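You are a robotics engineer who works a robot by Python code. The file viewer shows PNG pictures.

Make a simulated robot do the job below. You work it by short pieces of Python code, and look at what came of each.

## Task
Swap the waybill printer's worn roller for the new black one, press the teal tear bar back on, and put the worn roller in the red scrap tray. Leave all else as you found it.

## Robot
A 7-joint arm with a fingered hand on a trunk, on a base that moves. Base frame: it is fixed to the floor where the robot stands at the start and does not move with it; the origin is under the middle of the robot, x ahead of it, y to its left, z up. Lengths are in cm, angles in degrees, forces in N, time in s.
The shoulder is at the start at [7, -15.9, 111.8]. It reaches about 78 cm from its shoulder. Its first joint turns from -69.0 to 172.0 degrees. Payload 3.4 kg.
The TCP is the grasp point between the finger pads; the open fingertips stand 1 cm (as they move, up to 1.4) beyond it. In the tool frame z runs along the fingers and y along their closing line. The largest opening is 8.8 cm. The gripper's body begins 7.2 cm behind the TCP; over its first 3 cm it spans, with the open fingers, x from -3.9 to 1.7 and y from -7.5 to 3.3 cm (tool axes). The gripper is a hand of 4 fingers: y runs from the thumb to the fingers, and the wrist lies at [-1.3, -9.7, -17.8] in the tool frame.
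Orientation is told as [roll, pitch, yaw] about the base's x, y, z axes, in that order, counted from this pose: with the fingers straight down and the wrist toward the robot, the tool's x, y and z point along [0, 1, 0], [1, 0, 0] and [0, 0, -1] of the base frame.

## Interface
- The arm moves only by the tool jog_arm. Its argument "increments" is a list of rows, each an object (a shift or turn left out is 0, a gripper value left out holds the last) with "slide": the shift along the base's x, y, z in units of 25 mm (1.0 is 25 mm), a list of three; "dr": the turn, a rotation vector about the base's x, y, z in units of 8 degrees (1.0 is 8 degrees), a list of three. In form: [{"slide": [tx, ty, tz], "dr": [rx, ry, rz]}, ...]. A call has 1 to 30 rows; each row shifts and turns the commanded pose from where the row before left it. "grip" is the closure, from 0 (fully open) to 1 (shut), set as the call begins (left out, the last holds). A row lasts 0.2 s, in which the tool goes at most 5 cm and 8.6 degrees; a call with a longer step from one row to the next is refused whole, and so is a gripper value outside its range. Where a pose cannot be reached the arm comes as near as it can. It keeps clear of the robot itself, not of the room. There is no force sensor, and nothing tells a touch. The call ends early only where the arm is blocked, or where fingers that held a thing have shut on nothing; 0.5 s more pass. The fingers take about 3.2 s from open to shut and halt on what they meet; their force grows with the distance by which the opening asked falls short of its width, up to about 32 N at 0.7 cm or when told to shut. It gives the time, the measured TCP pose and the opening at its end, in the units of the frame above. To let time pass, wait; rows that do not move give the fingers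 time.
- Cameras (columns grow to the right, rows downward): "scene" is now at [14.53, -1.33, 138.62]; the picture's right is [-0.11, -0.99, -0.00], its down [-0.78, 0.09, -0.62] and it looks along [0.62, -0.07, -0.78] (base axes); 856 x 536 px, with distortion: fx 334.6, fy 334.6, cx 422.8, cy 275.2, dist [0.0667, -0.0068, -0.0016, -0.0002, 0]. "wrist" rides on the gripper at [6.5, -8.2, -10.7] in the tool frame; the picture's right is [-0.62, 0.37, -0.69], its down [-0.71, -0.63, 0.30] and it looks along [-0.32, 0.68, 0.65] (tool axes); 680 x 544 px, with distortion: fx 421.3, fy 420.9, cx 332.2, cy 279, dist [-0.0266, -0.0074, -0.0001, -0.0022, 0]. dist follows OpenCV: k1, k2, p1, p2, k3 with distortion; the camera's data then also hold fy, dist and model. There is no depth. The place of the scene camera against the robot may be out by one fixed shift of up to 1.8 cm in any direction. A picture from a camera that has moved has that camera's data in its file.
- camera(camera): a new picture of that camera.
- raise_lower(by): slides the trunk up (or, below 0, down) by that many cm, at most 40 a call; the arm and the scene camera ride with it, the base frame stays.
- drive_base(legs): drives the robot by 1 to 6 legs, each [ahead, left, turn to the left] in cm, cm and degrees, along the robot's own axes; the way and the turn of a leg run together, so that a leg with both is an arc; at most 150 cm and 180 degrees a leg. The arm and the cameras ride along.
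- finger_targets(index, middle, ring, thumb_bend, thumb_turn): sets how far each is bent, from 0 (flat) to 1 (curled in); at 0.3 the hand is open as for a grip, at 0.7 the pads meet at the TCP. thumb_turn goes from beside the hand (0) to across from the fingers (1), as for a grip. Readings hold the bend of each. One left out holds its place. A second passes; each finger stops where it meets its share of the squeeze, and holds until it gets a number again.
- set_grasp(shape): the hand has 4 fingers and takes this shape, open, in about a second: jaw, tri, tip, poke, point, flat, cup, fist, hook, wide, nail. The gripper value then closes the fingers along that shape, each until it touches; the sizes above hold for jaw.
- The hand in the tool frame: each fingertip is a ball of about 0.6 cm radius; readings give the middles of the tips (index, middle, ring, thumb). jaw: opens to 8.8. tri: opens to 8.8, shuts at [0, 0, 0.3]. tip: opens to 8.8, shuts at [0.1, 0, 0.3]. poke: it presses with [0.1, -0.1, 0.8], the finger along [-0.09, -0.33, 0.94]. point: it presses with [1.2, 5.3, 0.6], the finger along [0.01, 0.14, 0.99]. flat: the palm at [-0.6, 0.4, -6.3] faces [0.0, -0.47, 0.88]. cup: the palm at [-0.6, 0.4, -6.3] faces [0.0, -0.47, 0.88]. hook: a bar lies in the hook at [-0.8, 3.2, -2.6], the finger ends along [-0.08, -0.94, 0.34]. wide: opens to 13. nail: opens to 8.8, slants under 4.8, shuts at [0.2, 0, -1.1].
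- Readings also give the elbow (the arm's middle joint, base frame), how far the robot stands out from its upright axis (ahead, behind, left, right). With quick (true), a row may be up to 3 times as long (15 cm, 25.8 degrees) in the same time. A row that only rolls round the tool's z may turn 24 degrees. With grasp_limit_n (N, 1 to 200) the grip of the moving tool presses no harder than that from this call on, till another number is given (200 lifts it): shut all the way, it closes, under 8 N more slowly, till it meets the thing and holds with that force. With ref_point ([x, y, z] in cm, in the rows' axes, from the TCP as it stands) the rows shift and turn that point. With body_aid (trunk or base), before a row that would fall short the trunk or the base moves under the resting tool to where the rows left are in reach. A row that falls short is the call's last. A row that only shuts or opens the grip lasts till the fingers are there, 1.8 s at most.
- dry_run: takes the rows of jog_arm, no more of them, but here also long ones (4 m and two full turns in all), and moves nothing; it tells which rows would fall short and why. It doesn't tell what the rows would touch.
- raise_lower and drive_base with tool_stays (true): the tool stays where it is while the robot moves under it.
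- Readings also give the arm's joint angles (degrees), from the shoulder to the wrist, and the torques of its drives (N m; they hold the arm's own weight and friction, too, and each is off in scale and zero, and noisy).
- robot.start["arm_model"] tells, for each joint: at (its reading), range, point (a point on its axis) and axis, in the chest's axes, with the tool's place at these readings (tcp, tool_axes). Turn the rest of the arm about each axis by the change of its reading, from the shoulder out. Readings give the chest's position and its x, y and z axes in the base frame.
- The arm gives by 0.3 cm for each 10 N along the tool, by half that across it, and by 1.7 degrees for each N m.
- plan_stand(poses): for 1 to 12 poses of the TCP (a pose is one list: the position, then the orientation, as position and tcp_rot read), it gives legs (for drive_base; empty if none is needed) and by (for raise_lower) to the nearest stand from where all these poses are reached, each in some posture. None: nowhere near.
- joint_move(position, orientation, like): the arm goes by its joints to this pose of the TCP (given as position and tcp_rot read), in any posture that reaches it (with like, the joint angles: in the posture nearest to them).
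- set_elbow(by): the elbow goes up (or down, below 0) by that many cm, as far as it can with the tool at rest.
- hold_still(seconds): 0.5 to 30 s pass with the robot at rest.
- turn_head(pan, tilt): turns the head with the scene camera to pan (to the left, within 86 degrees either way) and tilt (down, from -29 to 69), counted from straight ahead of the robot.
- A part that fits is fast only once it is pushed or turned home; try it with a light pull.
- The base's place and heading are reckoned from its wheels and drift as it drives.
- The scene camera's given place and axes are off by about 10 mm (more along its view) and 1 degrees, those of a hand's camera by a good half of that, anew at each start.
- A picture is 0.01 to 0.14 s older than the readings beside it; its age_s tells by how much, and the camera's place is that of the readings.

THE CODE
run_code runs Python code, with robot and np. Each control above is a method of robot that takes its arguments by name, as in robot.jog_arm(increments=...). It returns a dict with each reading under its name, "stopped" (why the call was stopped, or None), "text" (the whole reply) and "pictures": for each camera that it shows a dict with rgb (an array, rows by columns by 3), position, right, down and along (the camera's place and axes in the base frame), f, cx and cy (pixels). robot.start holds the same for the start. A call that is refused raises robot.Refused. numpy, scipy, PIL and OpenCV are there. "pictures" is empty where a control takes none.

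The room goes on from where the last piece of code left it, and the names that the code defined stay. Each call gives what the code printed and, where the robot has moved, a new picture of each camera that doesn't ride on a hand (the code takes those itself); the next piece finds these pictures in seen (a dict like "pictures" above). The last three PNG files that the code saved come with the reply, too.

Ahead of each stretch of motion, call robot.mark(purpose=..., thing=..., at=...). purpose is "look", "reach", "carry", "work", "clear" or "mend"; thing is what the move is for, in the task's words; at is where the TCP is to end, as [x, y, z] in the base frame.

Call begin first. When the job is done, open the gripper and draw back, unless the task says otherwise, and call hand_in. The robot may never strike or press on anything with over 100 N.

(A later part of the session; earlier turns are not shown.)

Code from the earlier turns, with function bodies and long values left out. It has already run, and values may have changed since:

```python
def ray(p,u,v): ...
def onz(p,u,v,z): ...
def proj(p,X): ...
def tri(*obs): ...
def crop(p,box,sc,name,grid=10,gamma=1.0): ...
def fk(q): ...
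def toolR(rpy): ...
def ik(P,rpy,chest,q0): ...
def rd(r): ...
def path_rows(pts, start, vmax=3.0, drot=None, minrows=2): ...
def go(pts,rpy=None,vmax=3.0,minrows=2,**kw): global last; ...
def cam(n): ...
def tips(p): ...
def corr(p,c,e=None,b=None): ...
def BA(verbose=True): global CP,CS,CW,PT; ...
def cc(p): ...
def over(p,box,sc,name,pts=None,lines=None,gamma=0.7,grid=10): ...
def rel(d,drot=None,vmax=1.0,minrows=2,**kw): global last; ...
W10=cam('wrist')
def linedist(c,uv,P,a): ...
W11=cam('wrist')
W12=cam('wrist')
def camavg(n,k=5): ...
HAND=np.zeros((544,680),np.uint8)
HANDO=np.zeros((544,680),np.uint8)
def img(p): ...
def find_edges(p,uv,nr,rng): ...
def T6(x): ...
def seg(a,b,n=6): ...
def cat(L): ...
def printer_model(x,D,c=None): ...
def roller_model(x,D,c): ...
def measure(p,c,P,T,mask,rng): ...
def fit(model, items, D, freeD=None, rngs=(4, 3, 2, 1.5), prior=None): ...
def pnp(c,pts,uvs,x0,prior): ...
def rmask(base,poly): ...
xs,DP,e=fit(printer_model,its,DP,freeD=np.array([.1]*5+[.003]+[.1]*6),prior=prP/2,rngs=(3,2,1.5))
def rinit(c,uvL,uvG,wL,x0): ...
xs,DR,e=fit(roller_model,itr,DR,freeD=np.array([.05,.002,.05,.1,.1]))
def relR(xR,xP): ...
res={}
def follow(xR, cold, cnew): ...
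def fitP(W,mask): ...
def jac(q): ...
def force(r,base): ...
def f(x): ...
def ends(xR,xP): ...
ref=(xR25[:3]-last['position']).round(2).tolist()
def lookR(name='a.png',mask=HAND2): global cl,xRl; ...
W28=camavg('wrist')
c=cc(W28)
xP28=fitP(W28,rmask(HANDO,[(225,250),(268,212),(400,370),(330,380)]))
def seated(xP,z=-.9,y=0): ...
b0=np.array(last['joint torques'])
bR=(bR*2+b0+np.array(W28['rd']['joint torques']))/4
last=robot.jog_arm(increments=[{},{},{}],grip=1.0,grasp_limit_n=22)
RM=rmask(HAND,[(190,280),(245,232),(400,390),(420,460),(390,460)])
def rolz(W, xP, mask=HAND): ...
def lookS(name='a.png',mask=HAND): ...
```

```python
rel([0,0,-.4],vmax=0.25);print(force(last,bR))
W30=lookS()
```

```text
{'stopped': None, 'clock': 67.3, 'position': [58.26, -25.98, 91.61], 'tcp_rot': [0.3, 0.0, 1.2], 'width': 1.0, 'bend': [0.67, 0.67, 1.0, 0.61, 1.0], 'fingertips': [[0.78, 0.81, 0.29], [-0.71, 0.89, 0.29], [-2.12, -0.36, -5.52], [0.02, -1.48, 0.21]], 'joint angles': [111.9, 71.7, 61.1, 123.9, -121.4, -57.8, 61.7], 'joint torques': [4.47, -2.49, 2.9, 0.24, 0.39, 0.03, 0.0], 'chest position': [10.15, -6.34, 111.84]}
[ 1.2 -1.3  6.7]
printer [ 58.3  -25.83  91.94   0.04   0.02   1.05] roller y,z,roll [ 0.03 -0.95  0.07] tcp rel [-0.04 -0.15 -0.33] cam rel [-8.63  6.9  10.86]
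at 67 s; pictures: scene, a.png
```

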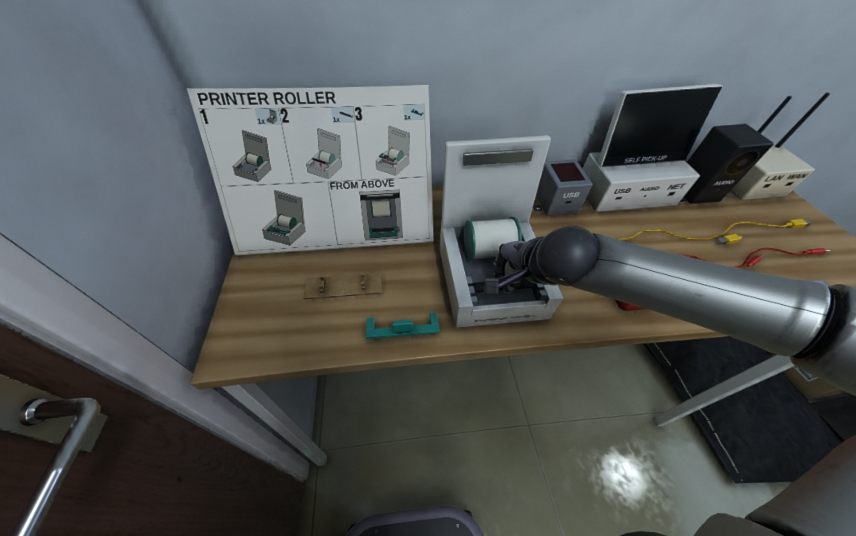

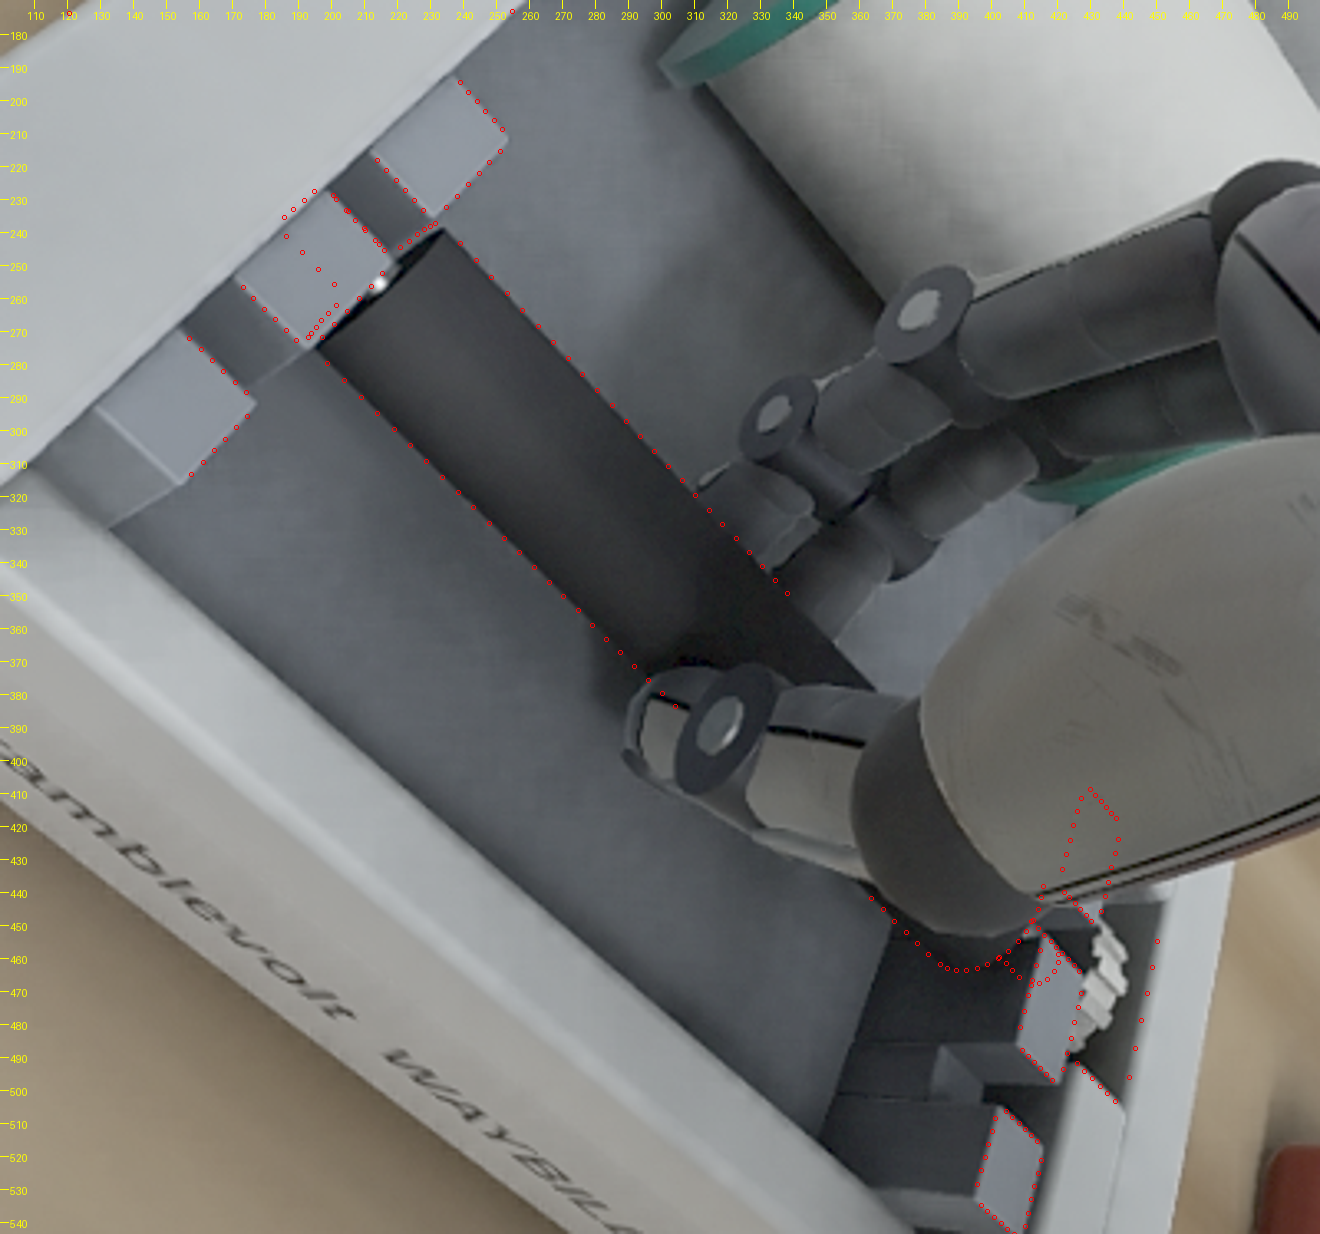

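```python
rel([0,0,-.45],vmax=0.25);print(force(last,bR))
W31=lookS()
```

```text
{'stopped': None, 'clock': 68.0, 'position': [58.29, -25.89, 91.71], 'tcp_rot': [0.3, -0.4, 1.2], 'width': 1.05, 'bend': [0.68, 0.68, 1.0, 0.61, 1.0], 'fingertips': [[0.78, 0.81, 0.29], [-0.71, 0.89, 0.29], [-2.12, -0.36, -5.52], [0.02, -1.48, 0.21]], 'joint angles': [111.7, 71.6, 60.9, 123.8, -121.9, -57.4, 62.0], 'joint torques': [1.68, -2.73, 0.38, 0.67, 0.87, -0.14, -0.01], 'chest position': [10.03, -6.18, 111.84]}
[ 0.7 -2.4 13.8]
printer [ 58.35 -25.85  92.03   0.04   0.1    1.18] roller y,z,roll [ 0.04 -0.95  0.06] tcp rel [-0.06 -0.04 -0.32] cam rel [-8.68  6.92 10.74]
at 68 s; pictures: scene, a.png
```

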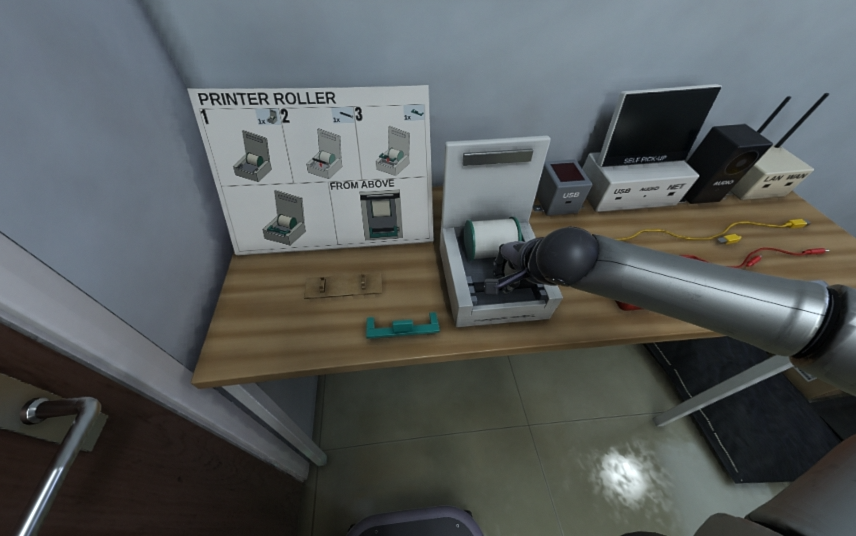

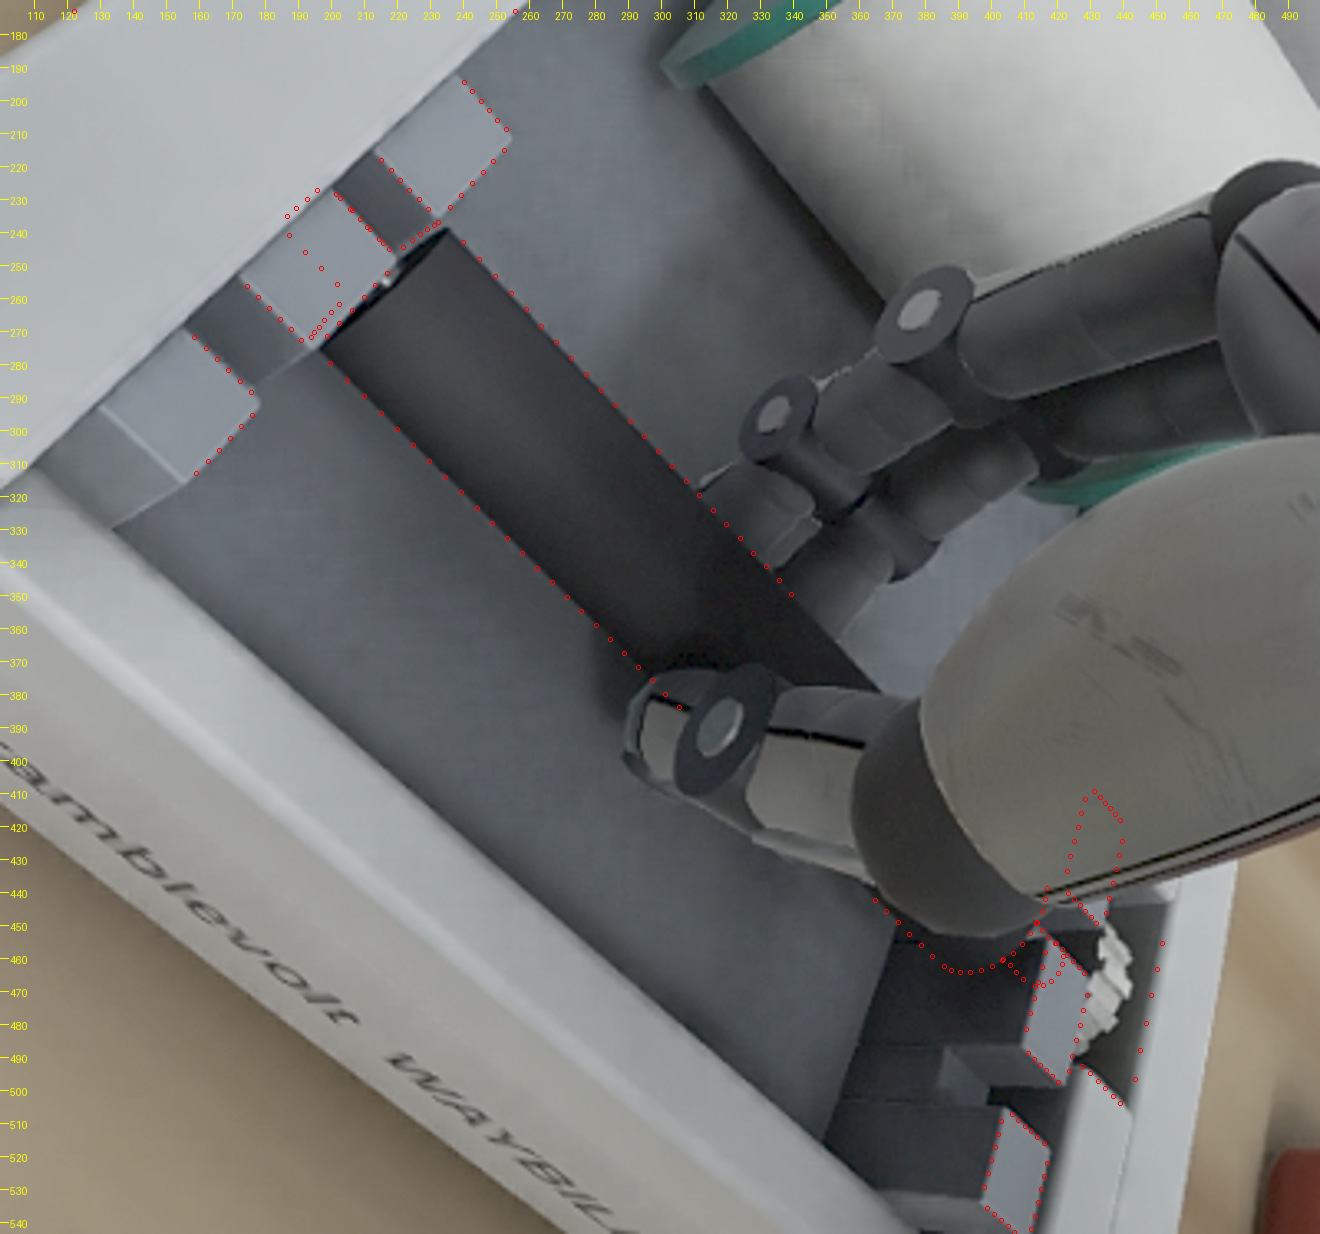

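```python
rel([0,0,.97],vmax=0.3);print(force(last,bR))
W32=lookS()
```

```text
{'stopped': None, 'clock': 69.3, 'position': [58.31, -25.9, 91.78], 'tcp_rot': [0.3, 0.3, 1.3], 'width': 1.01, 'bend': [0.67, 0.68, 1.0, 0.61, 1.0], 'fingertips': [[0.78, 0.81, 0.29], [-0.71, 0.89, 0.29], [-2.07, -0.33, -5.48], [0.02, -1.48, 0.21]], 'joint angles': [112.3, 71.7, 61.0, 124.0, -120.8, -58.1, 61.4], 'joint torques': [7.82, -1.55, 5.67, 0.36, 0.07, 0.16, -0.02], 'chest position': [10.35, -6.39, 111.83]}
[ 4.  -0.2 -2.6]
printer [ 58.32 -25.86  91.99   0.02   0.03   1.17] roller y,z,roll [ 0.05 -0.93 -0.02] tcp rel [-0.01 -0.04 -0.21] cam rel [-8.58  6.91 11.  ]
at 69 s; pictures: scene, a.png
```

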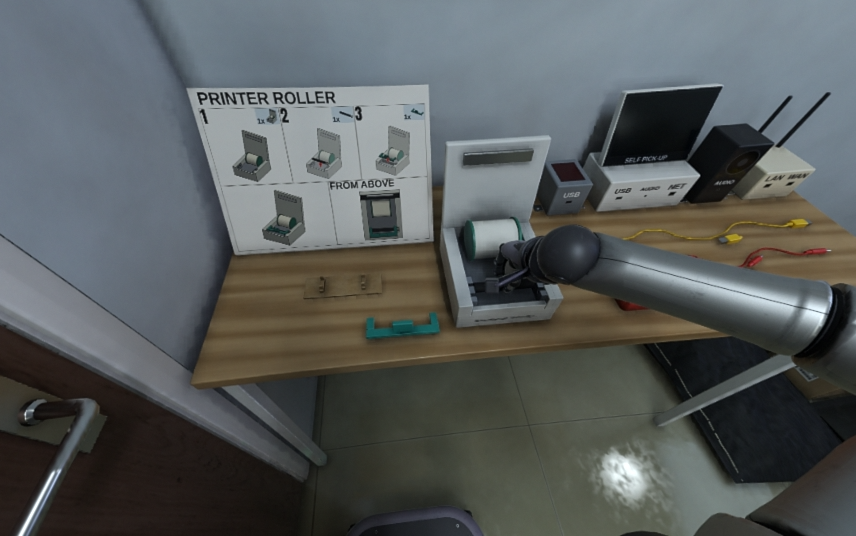

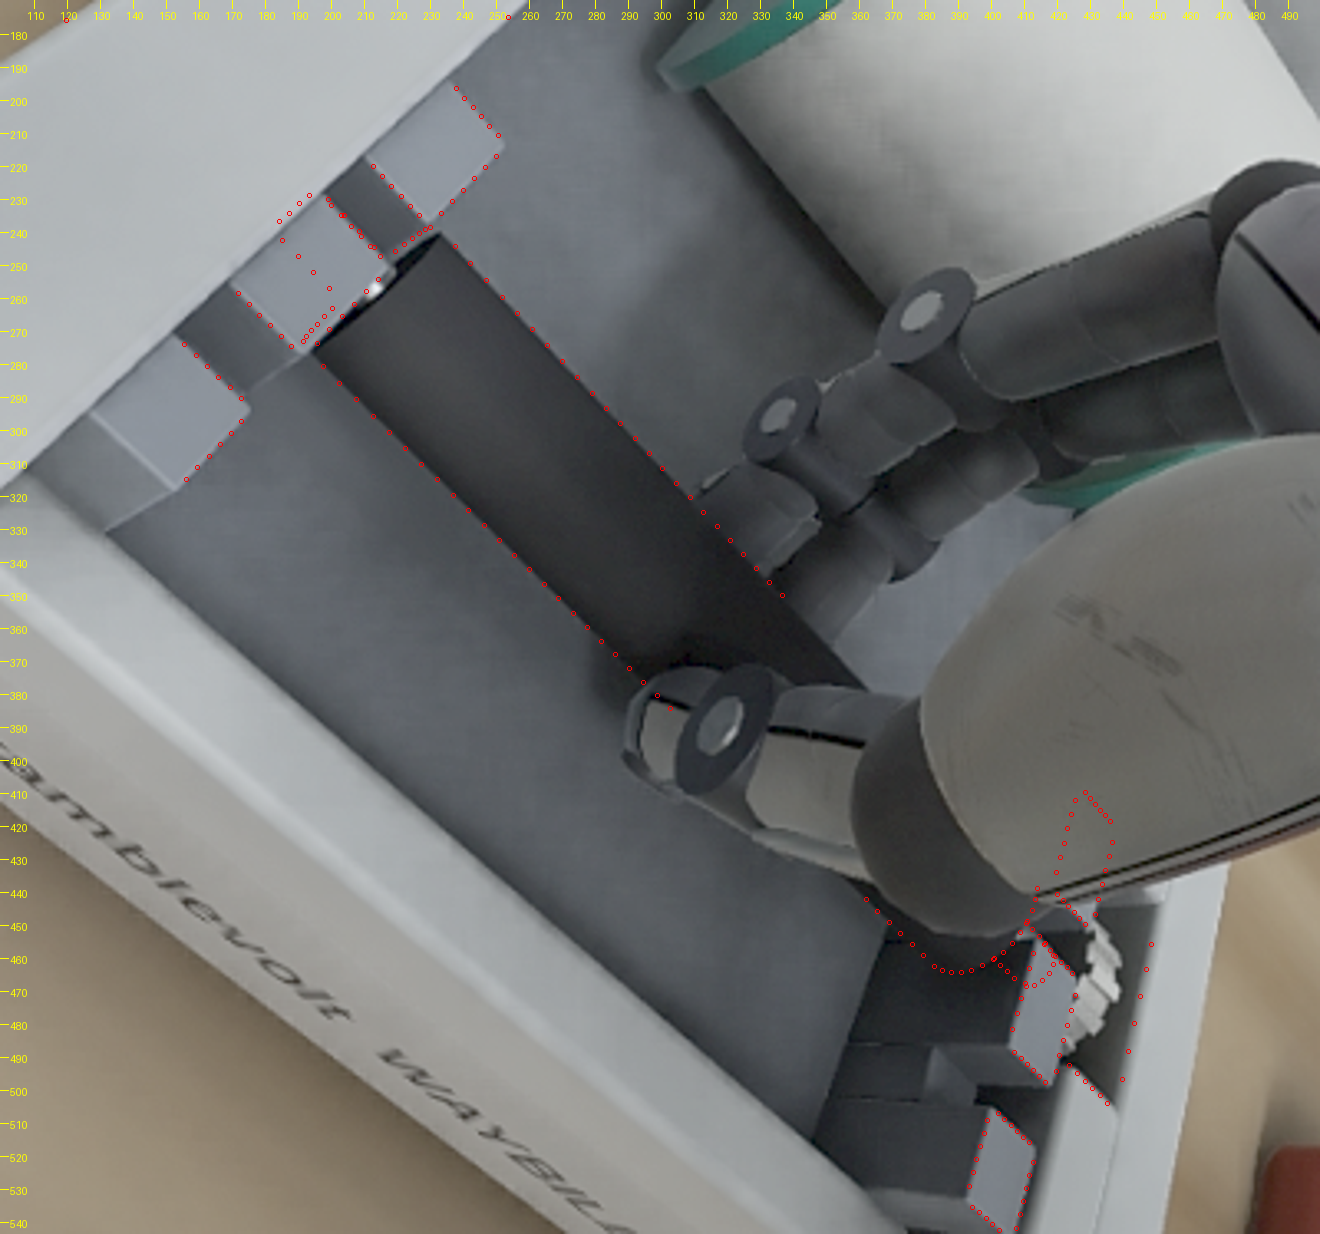

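```python
for nm,W,m in (('W10',W10,HANDO),('W11',W11,HANDO),('W12',W12,HAND)): print(nm,rolz(W,res[nm][0],m).round(2))
print('W28',rolz(W28,xP28,HANDO).round(2))
rel([.12,0,.03],vmax=0.3);print(force(last,bR))
W33=lookS()
```

```text
W10 [-0.07 -0.79 -0.01]
W11 [-0.12 -0.83  0.02]
W12 [ 0.15 -0.63 -0.23]
W28 [-0.07 -0.92 -0.22]
{'stopped': None, 'clock': 69.9, 'position': [58.33, -25.89, 91.79], 'tcp_rot': [0.3, 0.3, 1.3], 'width': 1.02, 'bend': [0.67, 0.68, 1.0, 0.61, 1.0], 'fingertips': [[0.78, 0.81, 0.29], [-0.71, 0.89, 0.29], [-2.07, -0.33, -5.48], [0.02, -1.48, 0.21]], 'joint angles': [112.3, 71.6, 61.0, 123.9, -120.8, -58.0, 61.4], 'joint torques': [7.56, -2.26, 5.83, -0.65, -0.2, 0.34, -0.02], 'chest position': [10.33, -6.4, 111.84]}
[ 0.6 -0.3 -0.8]
printer [ 58.32 -25.86  91.99   0.02   0.05   1.17] roller y,z,roll [ 0.07 -0.92 -0.07] tcp rel [ 0.01 -0.03 -0.2 ] cam rel [-8.57  6.92 11.  ]
at 70 s; pictures: scene, a.png
```

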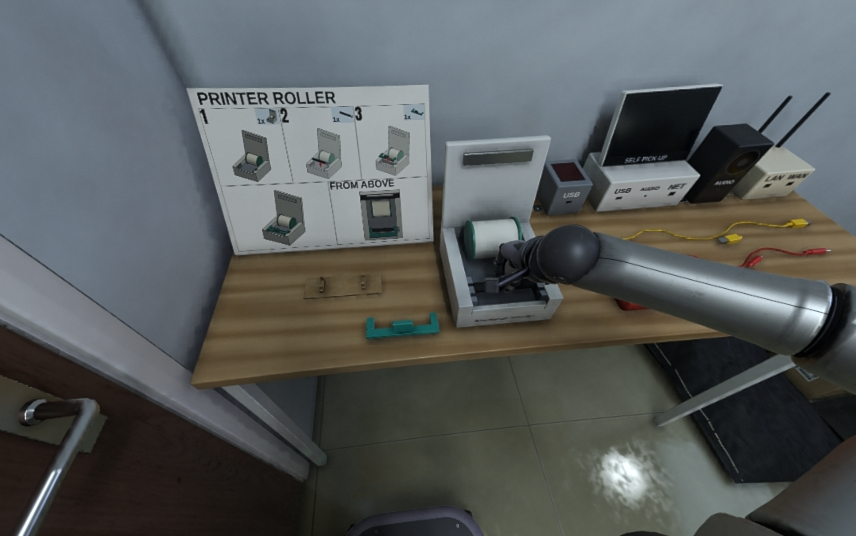

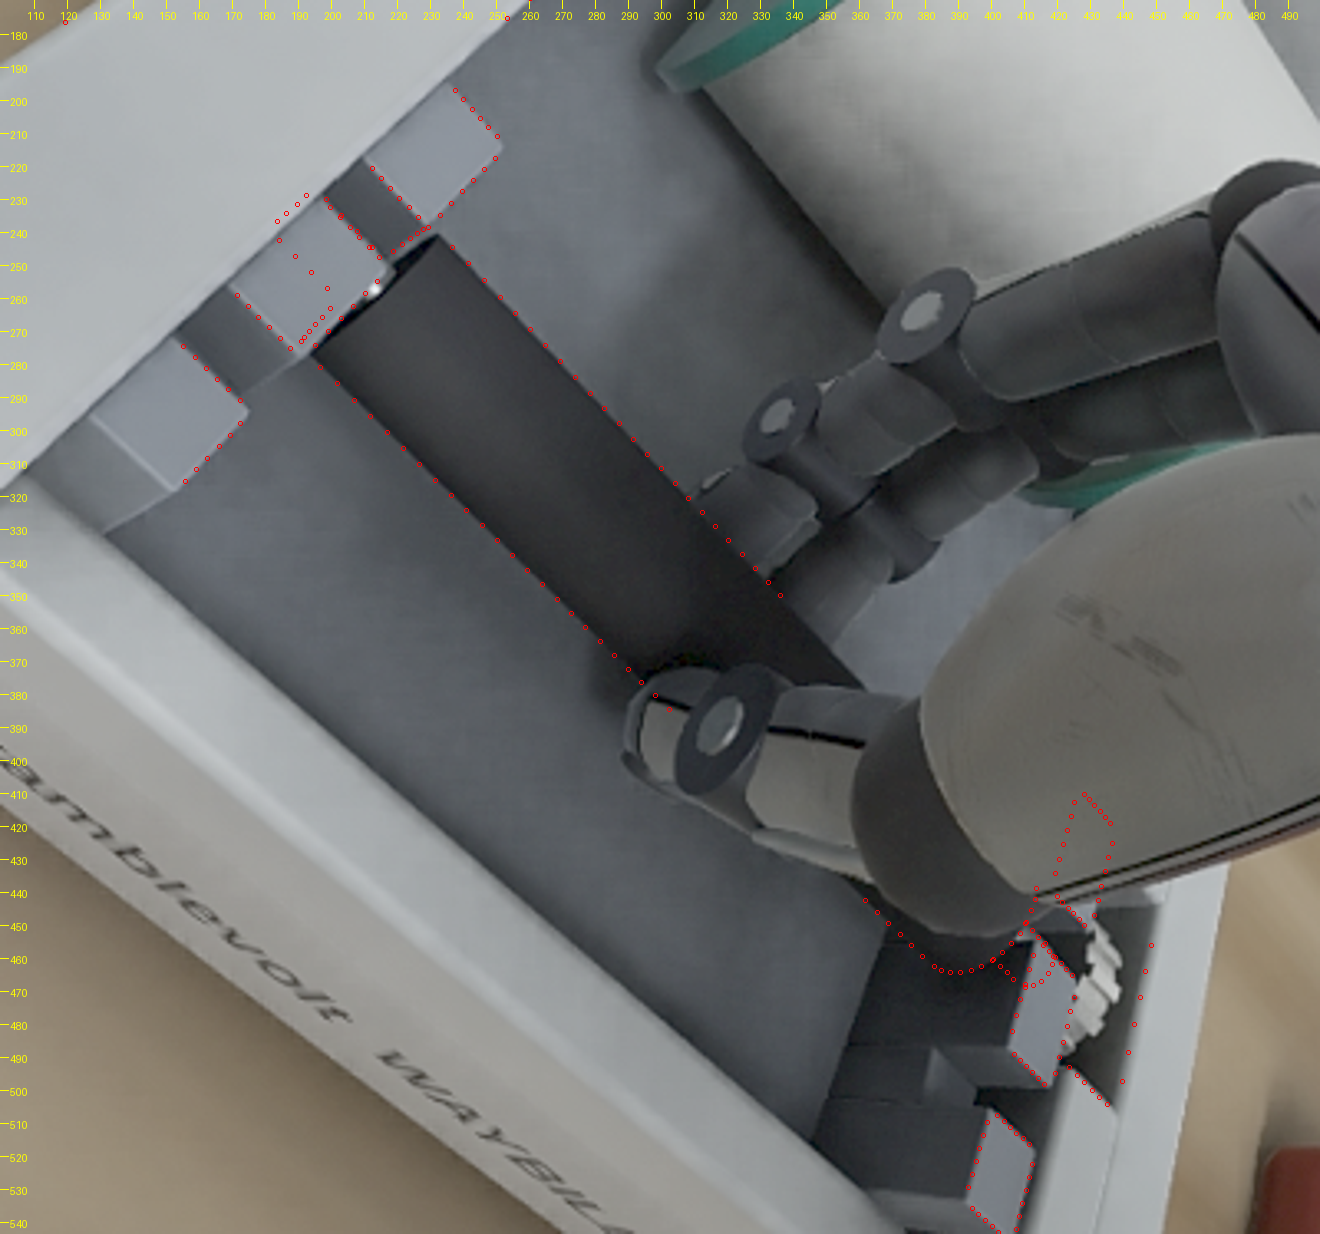

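```python
rel([0,0,.13],vmax=0.3);print(force(last,bR))
W34=lookS()
```

```text
{'stopped': None, 'clock': 70.4, 'position': [58.24, -25.81, 92.0], 'tcp_rot': [0.3, 0.3, 1.3], 'width': 1.02, 'bend': [0.67, 0.68, 1.0, 0.61, 1.0], 'fingertips': [[0.78, 0.81, 0.29], [-0.71, 0.89, 0.29], [-2.07, -0.33, -5.48], [0.02, -1.48, 0.21]], 'joint angles': [112.4, 71.5, 61.0, 123.7, -120.6, -58.1, 61.3], 'joint torques': [8.38, -2.44, 6.13, -0.72, -0.21, 0.18, -0.02], 'chest position': [10.31, -6.39, 111.84]}
[ 2.   0.5 -2.7]
printer [ 58.29 -25.85  91.98   0.14   0.04   1.18] roller y,z,roll [ 0.11 -0.74  0.29] tcp rel [-0.05  0.04  0.02] cam rel [-8.52  6.93 11.13]
at 70 s; pictures: scene, a.png
```

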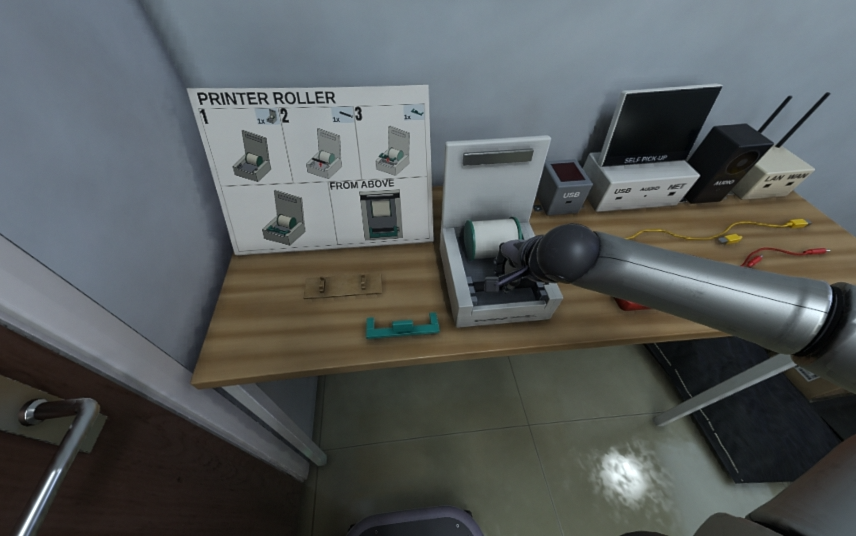

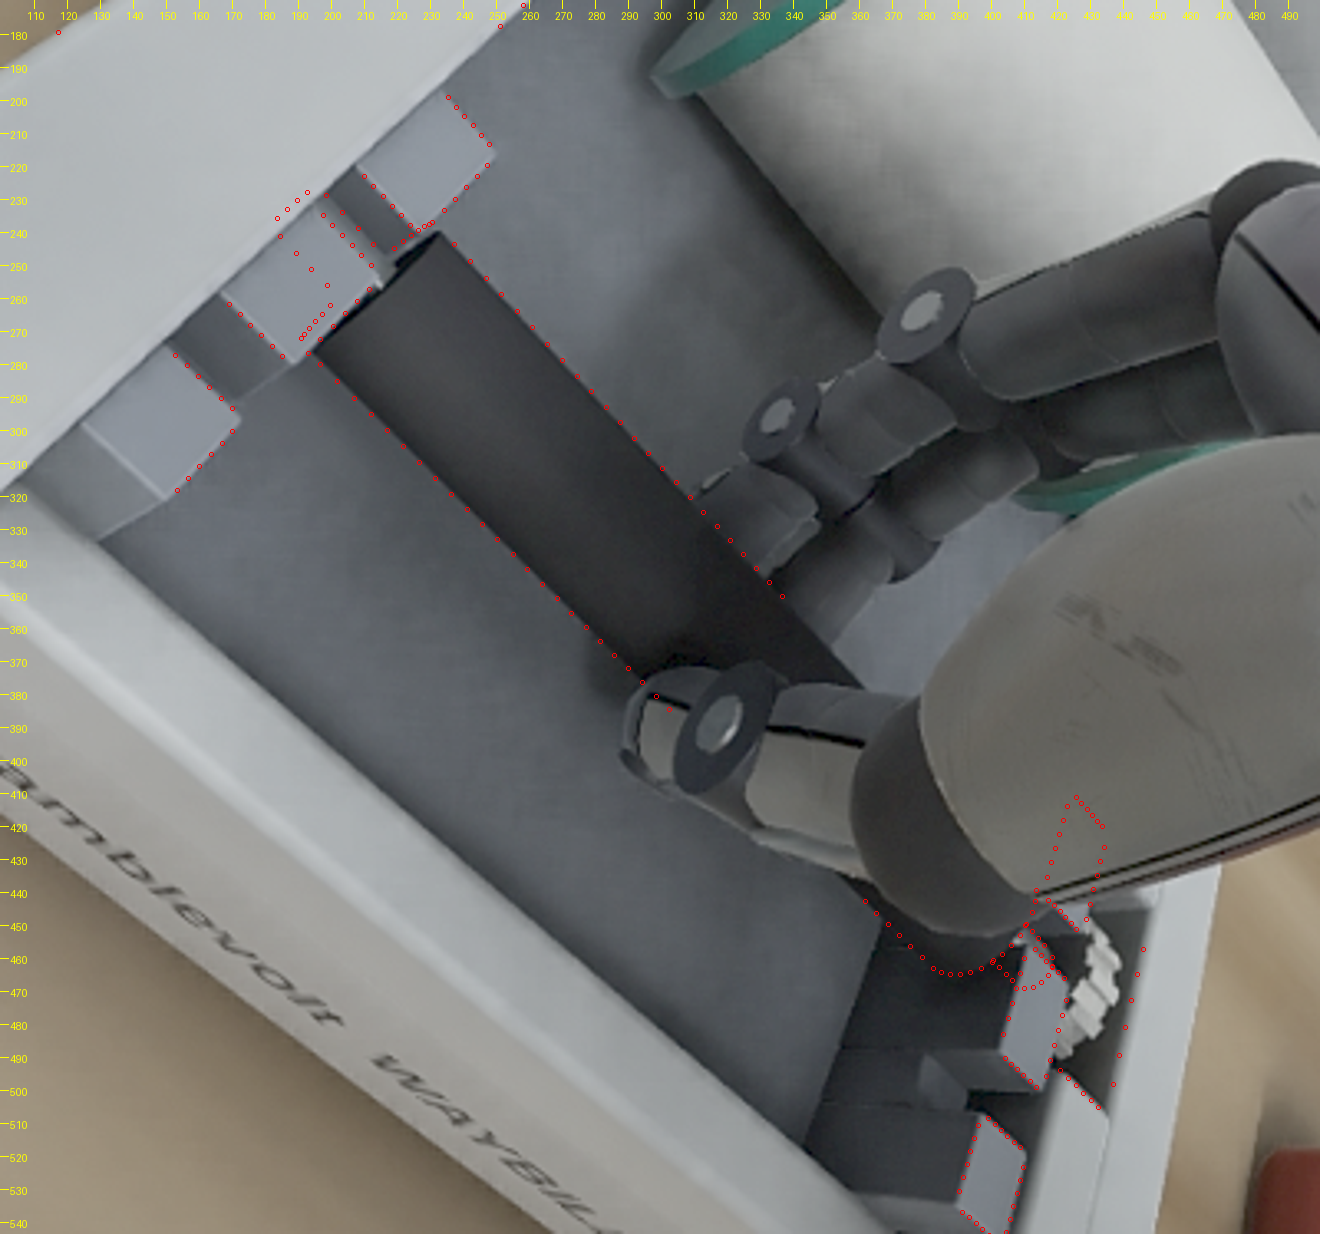

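```python
robot.mark(purpose='work',thing='new black roller',at=[58.3,-25.9,91.7])
xP34=fitP(W34,RM);xRl,cl=seated(xP34,-.78,-.03),cc(W34)
rel([0,-.03,2.0],vmax=0.6)
RM=rmask(HAND,[(178,235),(198,218),(240,232),(400,390),(450,465),(410,500),(290,385),(188,280)])
W35=lookR(mask=HAND);print(force(last,bR))
```

```text
{'stopped': None, 'clock': 71.9, 'position': [58.41, -26.02, 94.0], 'tcp_rot': [0.3, 0.2, 1.3], 'width': 1.01, 'bend': [0.67, 0.68, 1.0, 0.61, 1.0], 'fingertips': [[0.78, 0.81, 0.29], [-0.71, 0.89, 0.29], [-2.07, -0.33, -5.48], [0.09, -1.47, 0.14]], 'joint angles': [115.2, 71.9, 62.2, 123.9, -116.9, -60.2, 59.1], 'joint torques': [8.28, -2.65, 6.06, -0.92, -0.2, 0.19, -0.01], 'chest position': [10.31, -6.39, 111.84]}
printer [ 58.33 -25.87  92.07   0.07   0.02   1.19] roller rel [ 0.12 -0.04  1.17  0.12 -0.86] if rigid in hand [ 0.01 -0.08  1.29  0.01  0.02] [array([0.22, 6.41, 1.18]), array([0.2 , 5.38, 1.18]), array([ 0.04, -5.46,  1.16]), array([ 0.02, -6.76,  1.16])]
[ 1.6  0.4 -2.2]
at 72 s; pictures: scene, a.png
```

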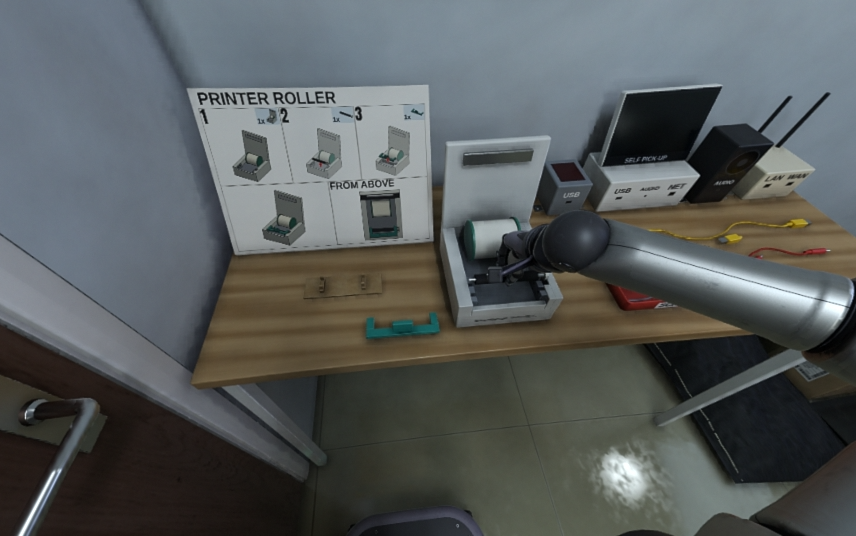

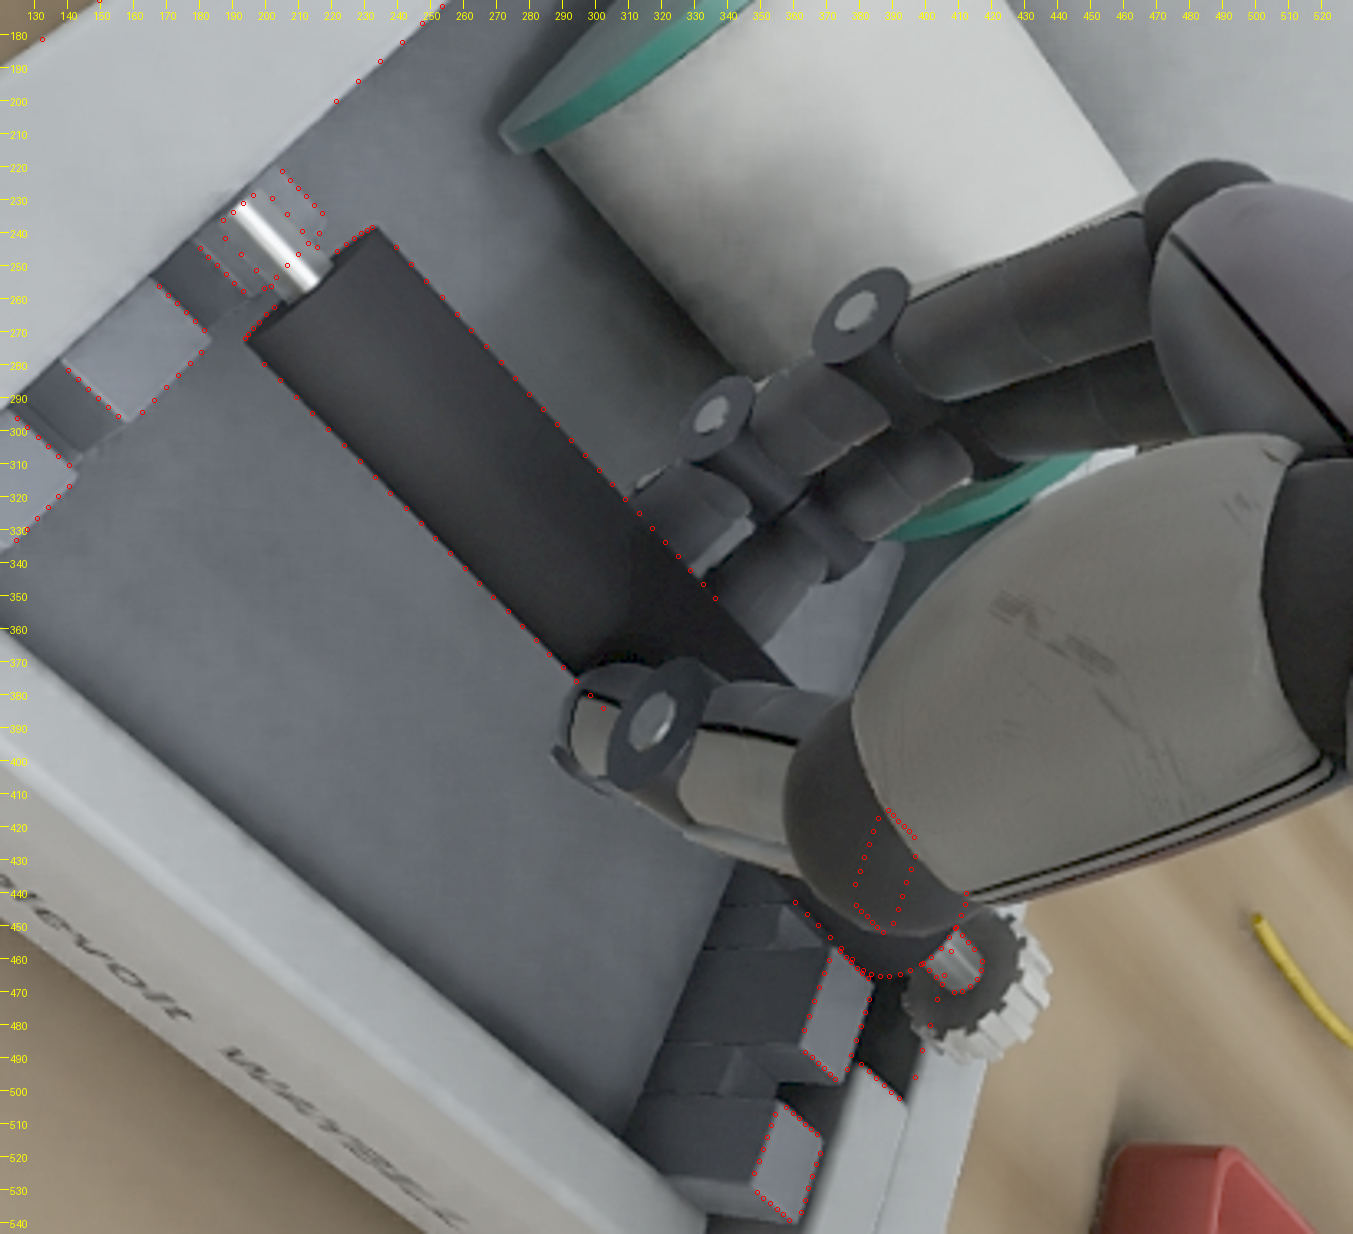

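```python
rel([[-.08,0,-.35],[-.08,0,-2.2]],drot=[0,0,.6],vmax=0.5);print(force(last,bR))
RM=rmask(HAND,[(190,280),(245,232),(400,390),(420,460),(390,460)])
W36=lookS()
```

```text
{'stopped': None, 'clock': 73.5, 'position': [58.39, -26.01, 91.81], 'tcp_rot': [0.3, 0.1, 1.8], 'width': 0.94, 'bend': [0.67, 0.68, 1.0, 0.61, 1.0], 'fingertips': [[0.78, 0.81, 0.29], [-0.71, 0.89, 0.29], [-2.07, -0.33, -5.48], [0.09, -1.47, 0.14]], 'joint angles': [112.9, 71.8, 60.3, 123.9, -120.6, -57.5, 60.8], 'joint torques': [6.73, -2.06, 4.93, -0.22, -0.07, 0.17, 0.06], 'chest position': [10.33, -6.38, 111.84]}
[ 1.1 -0.4  1.1]
printer [ 58.32 -25.77  91.91   0.09   0.02   1.3 ] roller y,z,roll [ 0.07 -0.9  -0.36] tcp rel [ 0.07 -0.24 -0.1 ] cam rel [-8.67  6.83 11.04]
at 73 s; pictures: scene, a.png
```

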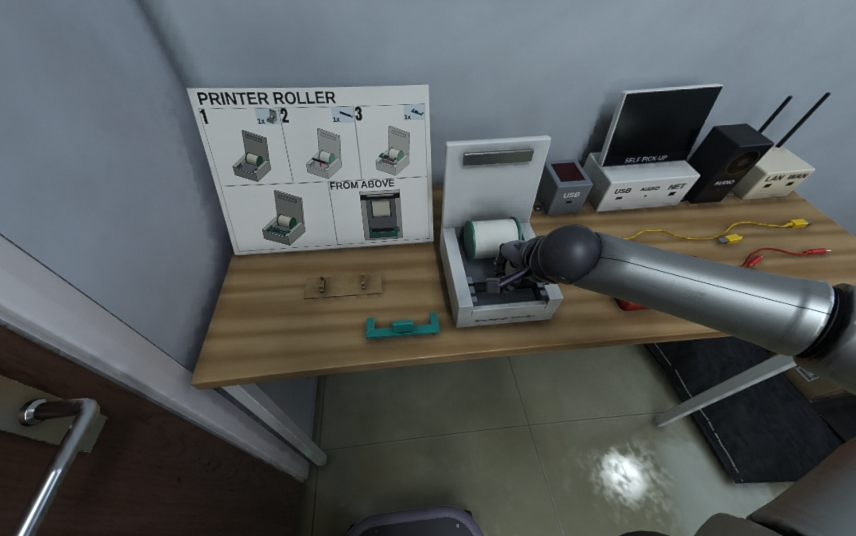

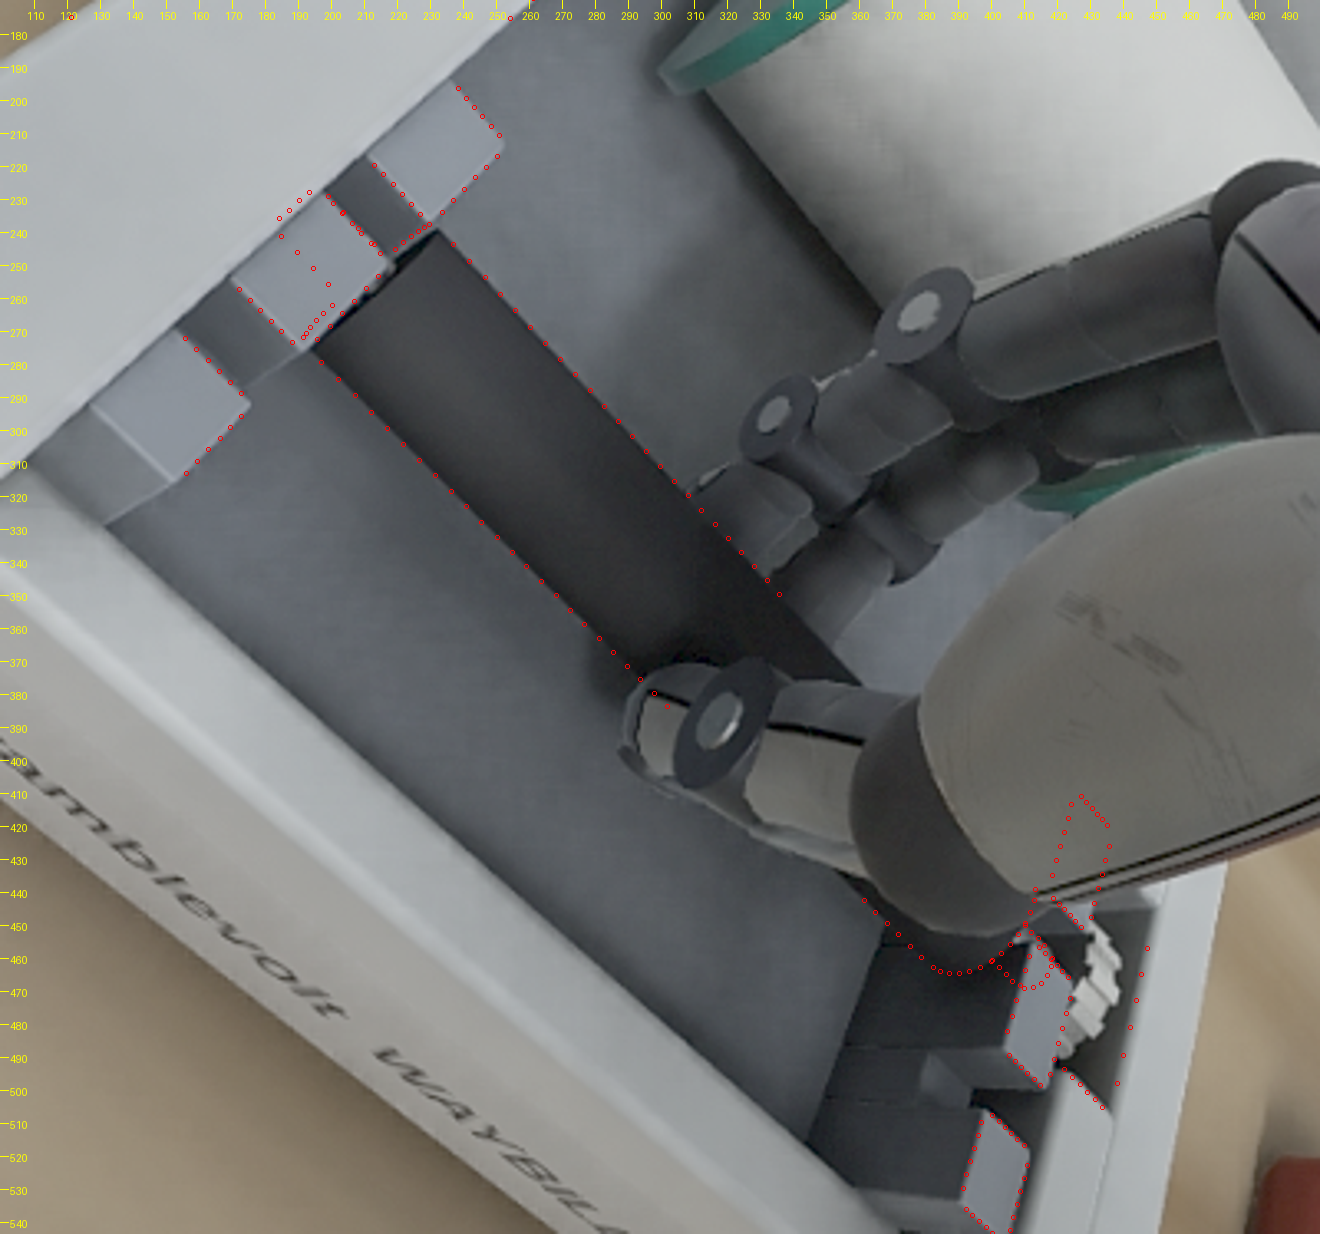

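```python
rel([0,0,-1.15],vmax=0.35);print(force(last,bR))
W37=lookS()
```

```text
{'stopped': None, 'clock': 74.7, 'position': [58.39, -25.83, 91.43], 'tcp_rot': [0.4, -0.5, 1.8], 'width': 0.99, 'bend': [0.67, 0.68, 1.0, 0.61, 1.0], 'fingertips': [[0.78, 0.81, 0.29], [-0.71, 0.89, 0.29], [-2.07, -0.33, -5.48], [0.0, -1.53, 0.22]], 'joint angles': [112.4, 71.6, 59.9, 123.7, -121.8, -56.5, 61.5], 'joint torques': [0.74, -1.78, -1.23, 1.14, 1.13, -0.62, -0.04], 'chest position': [10.02, -6.26, 111.8]}
[ 2.9 -1.3 15.9]
printer [ 58.24 -25.93  92.07   0.1    0.03   1.16] roller y,z,roll [ 0.09 -0.94  0.03] tcp rel [ 0.15  0.1  -0.64] cam rel [-8.79  6.85 10.7 ]
at 75 s; pictures: scene, a.png
```

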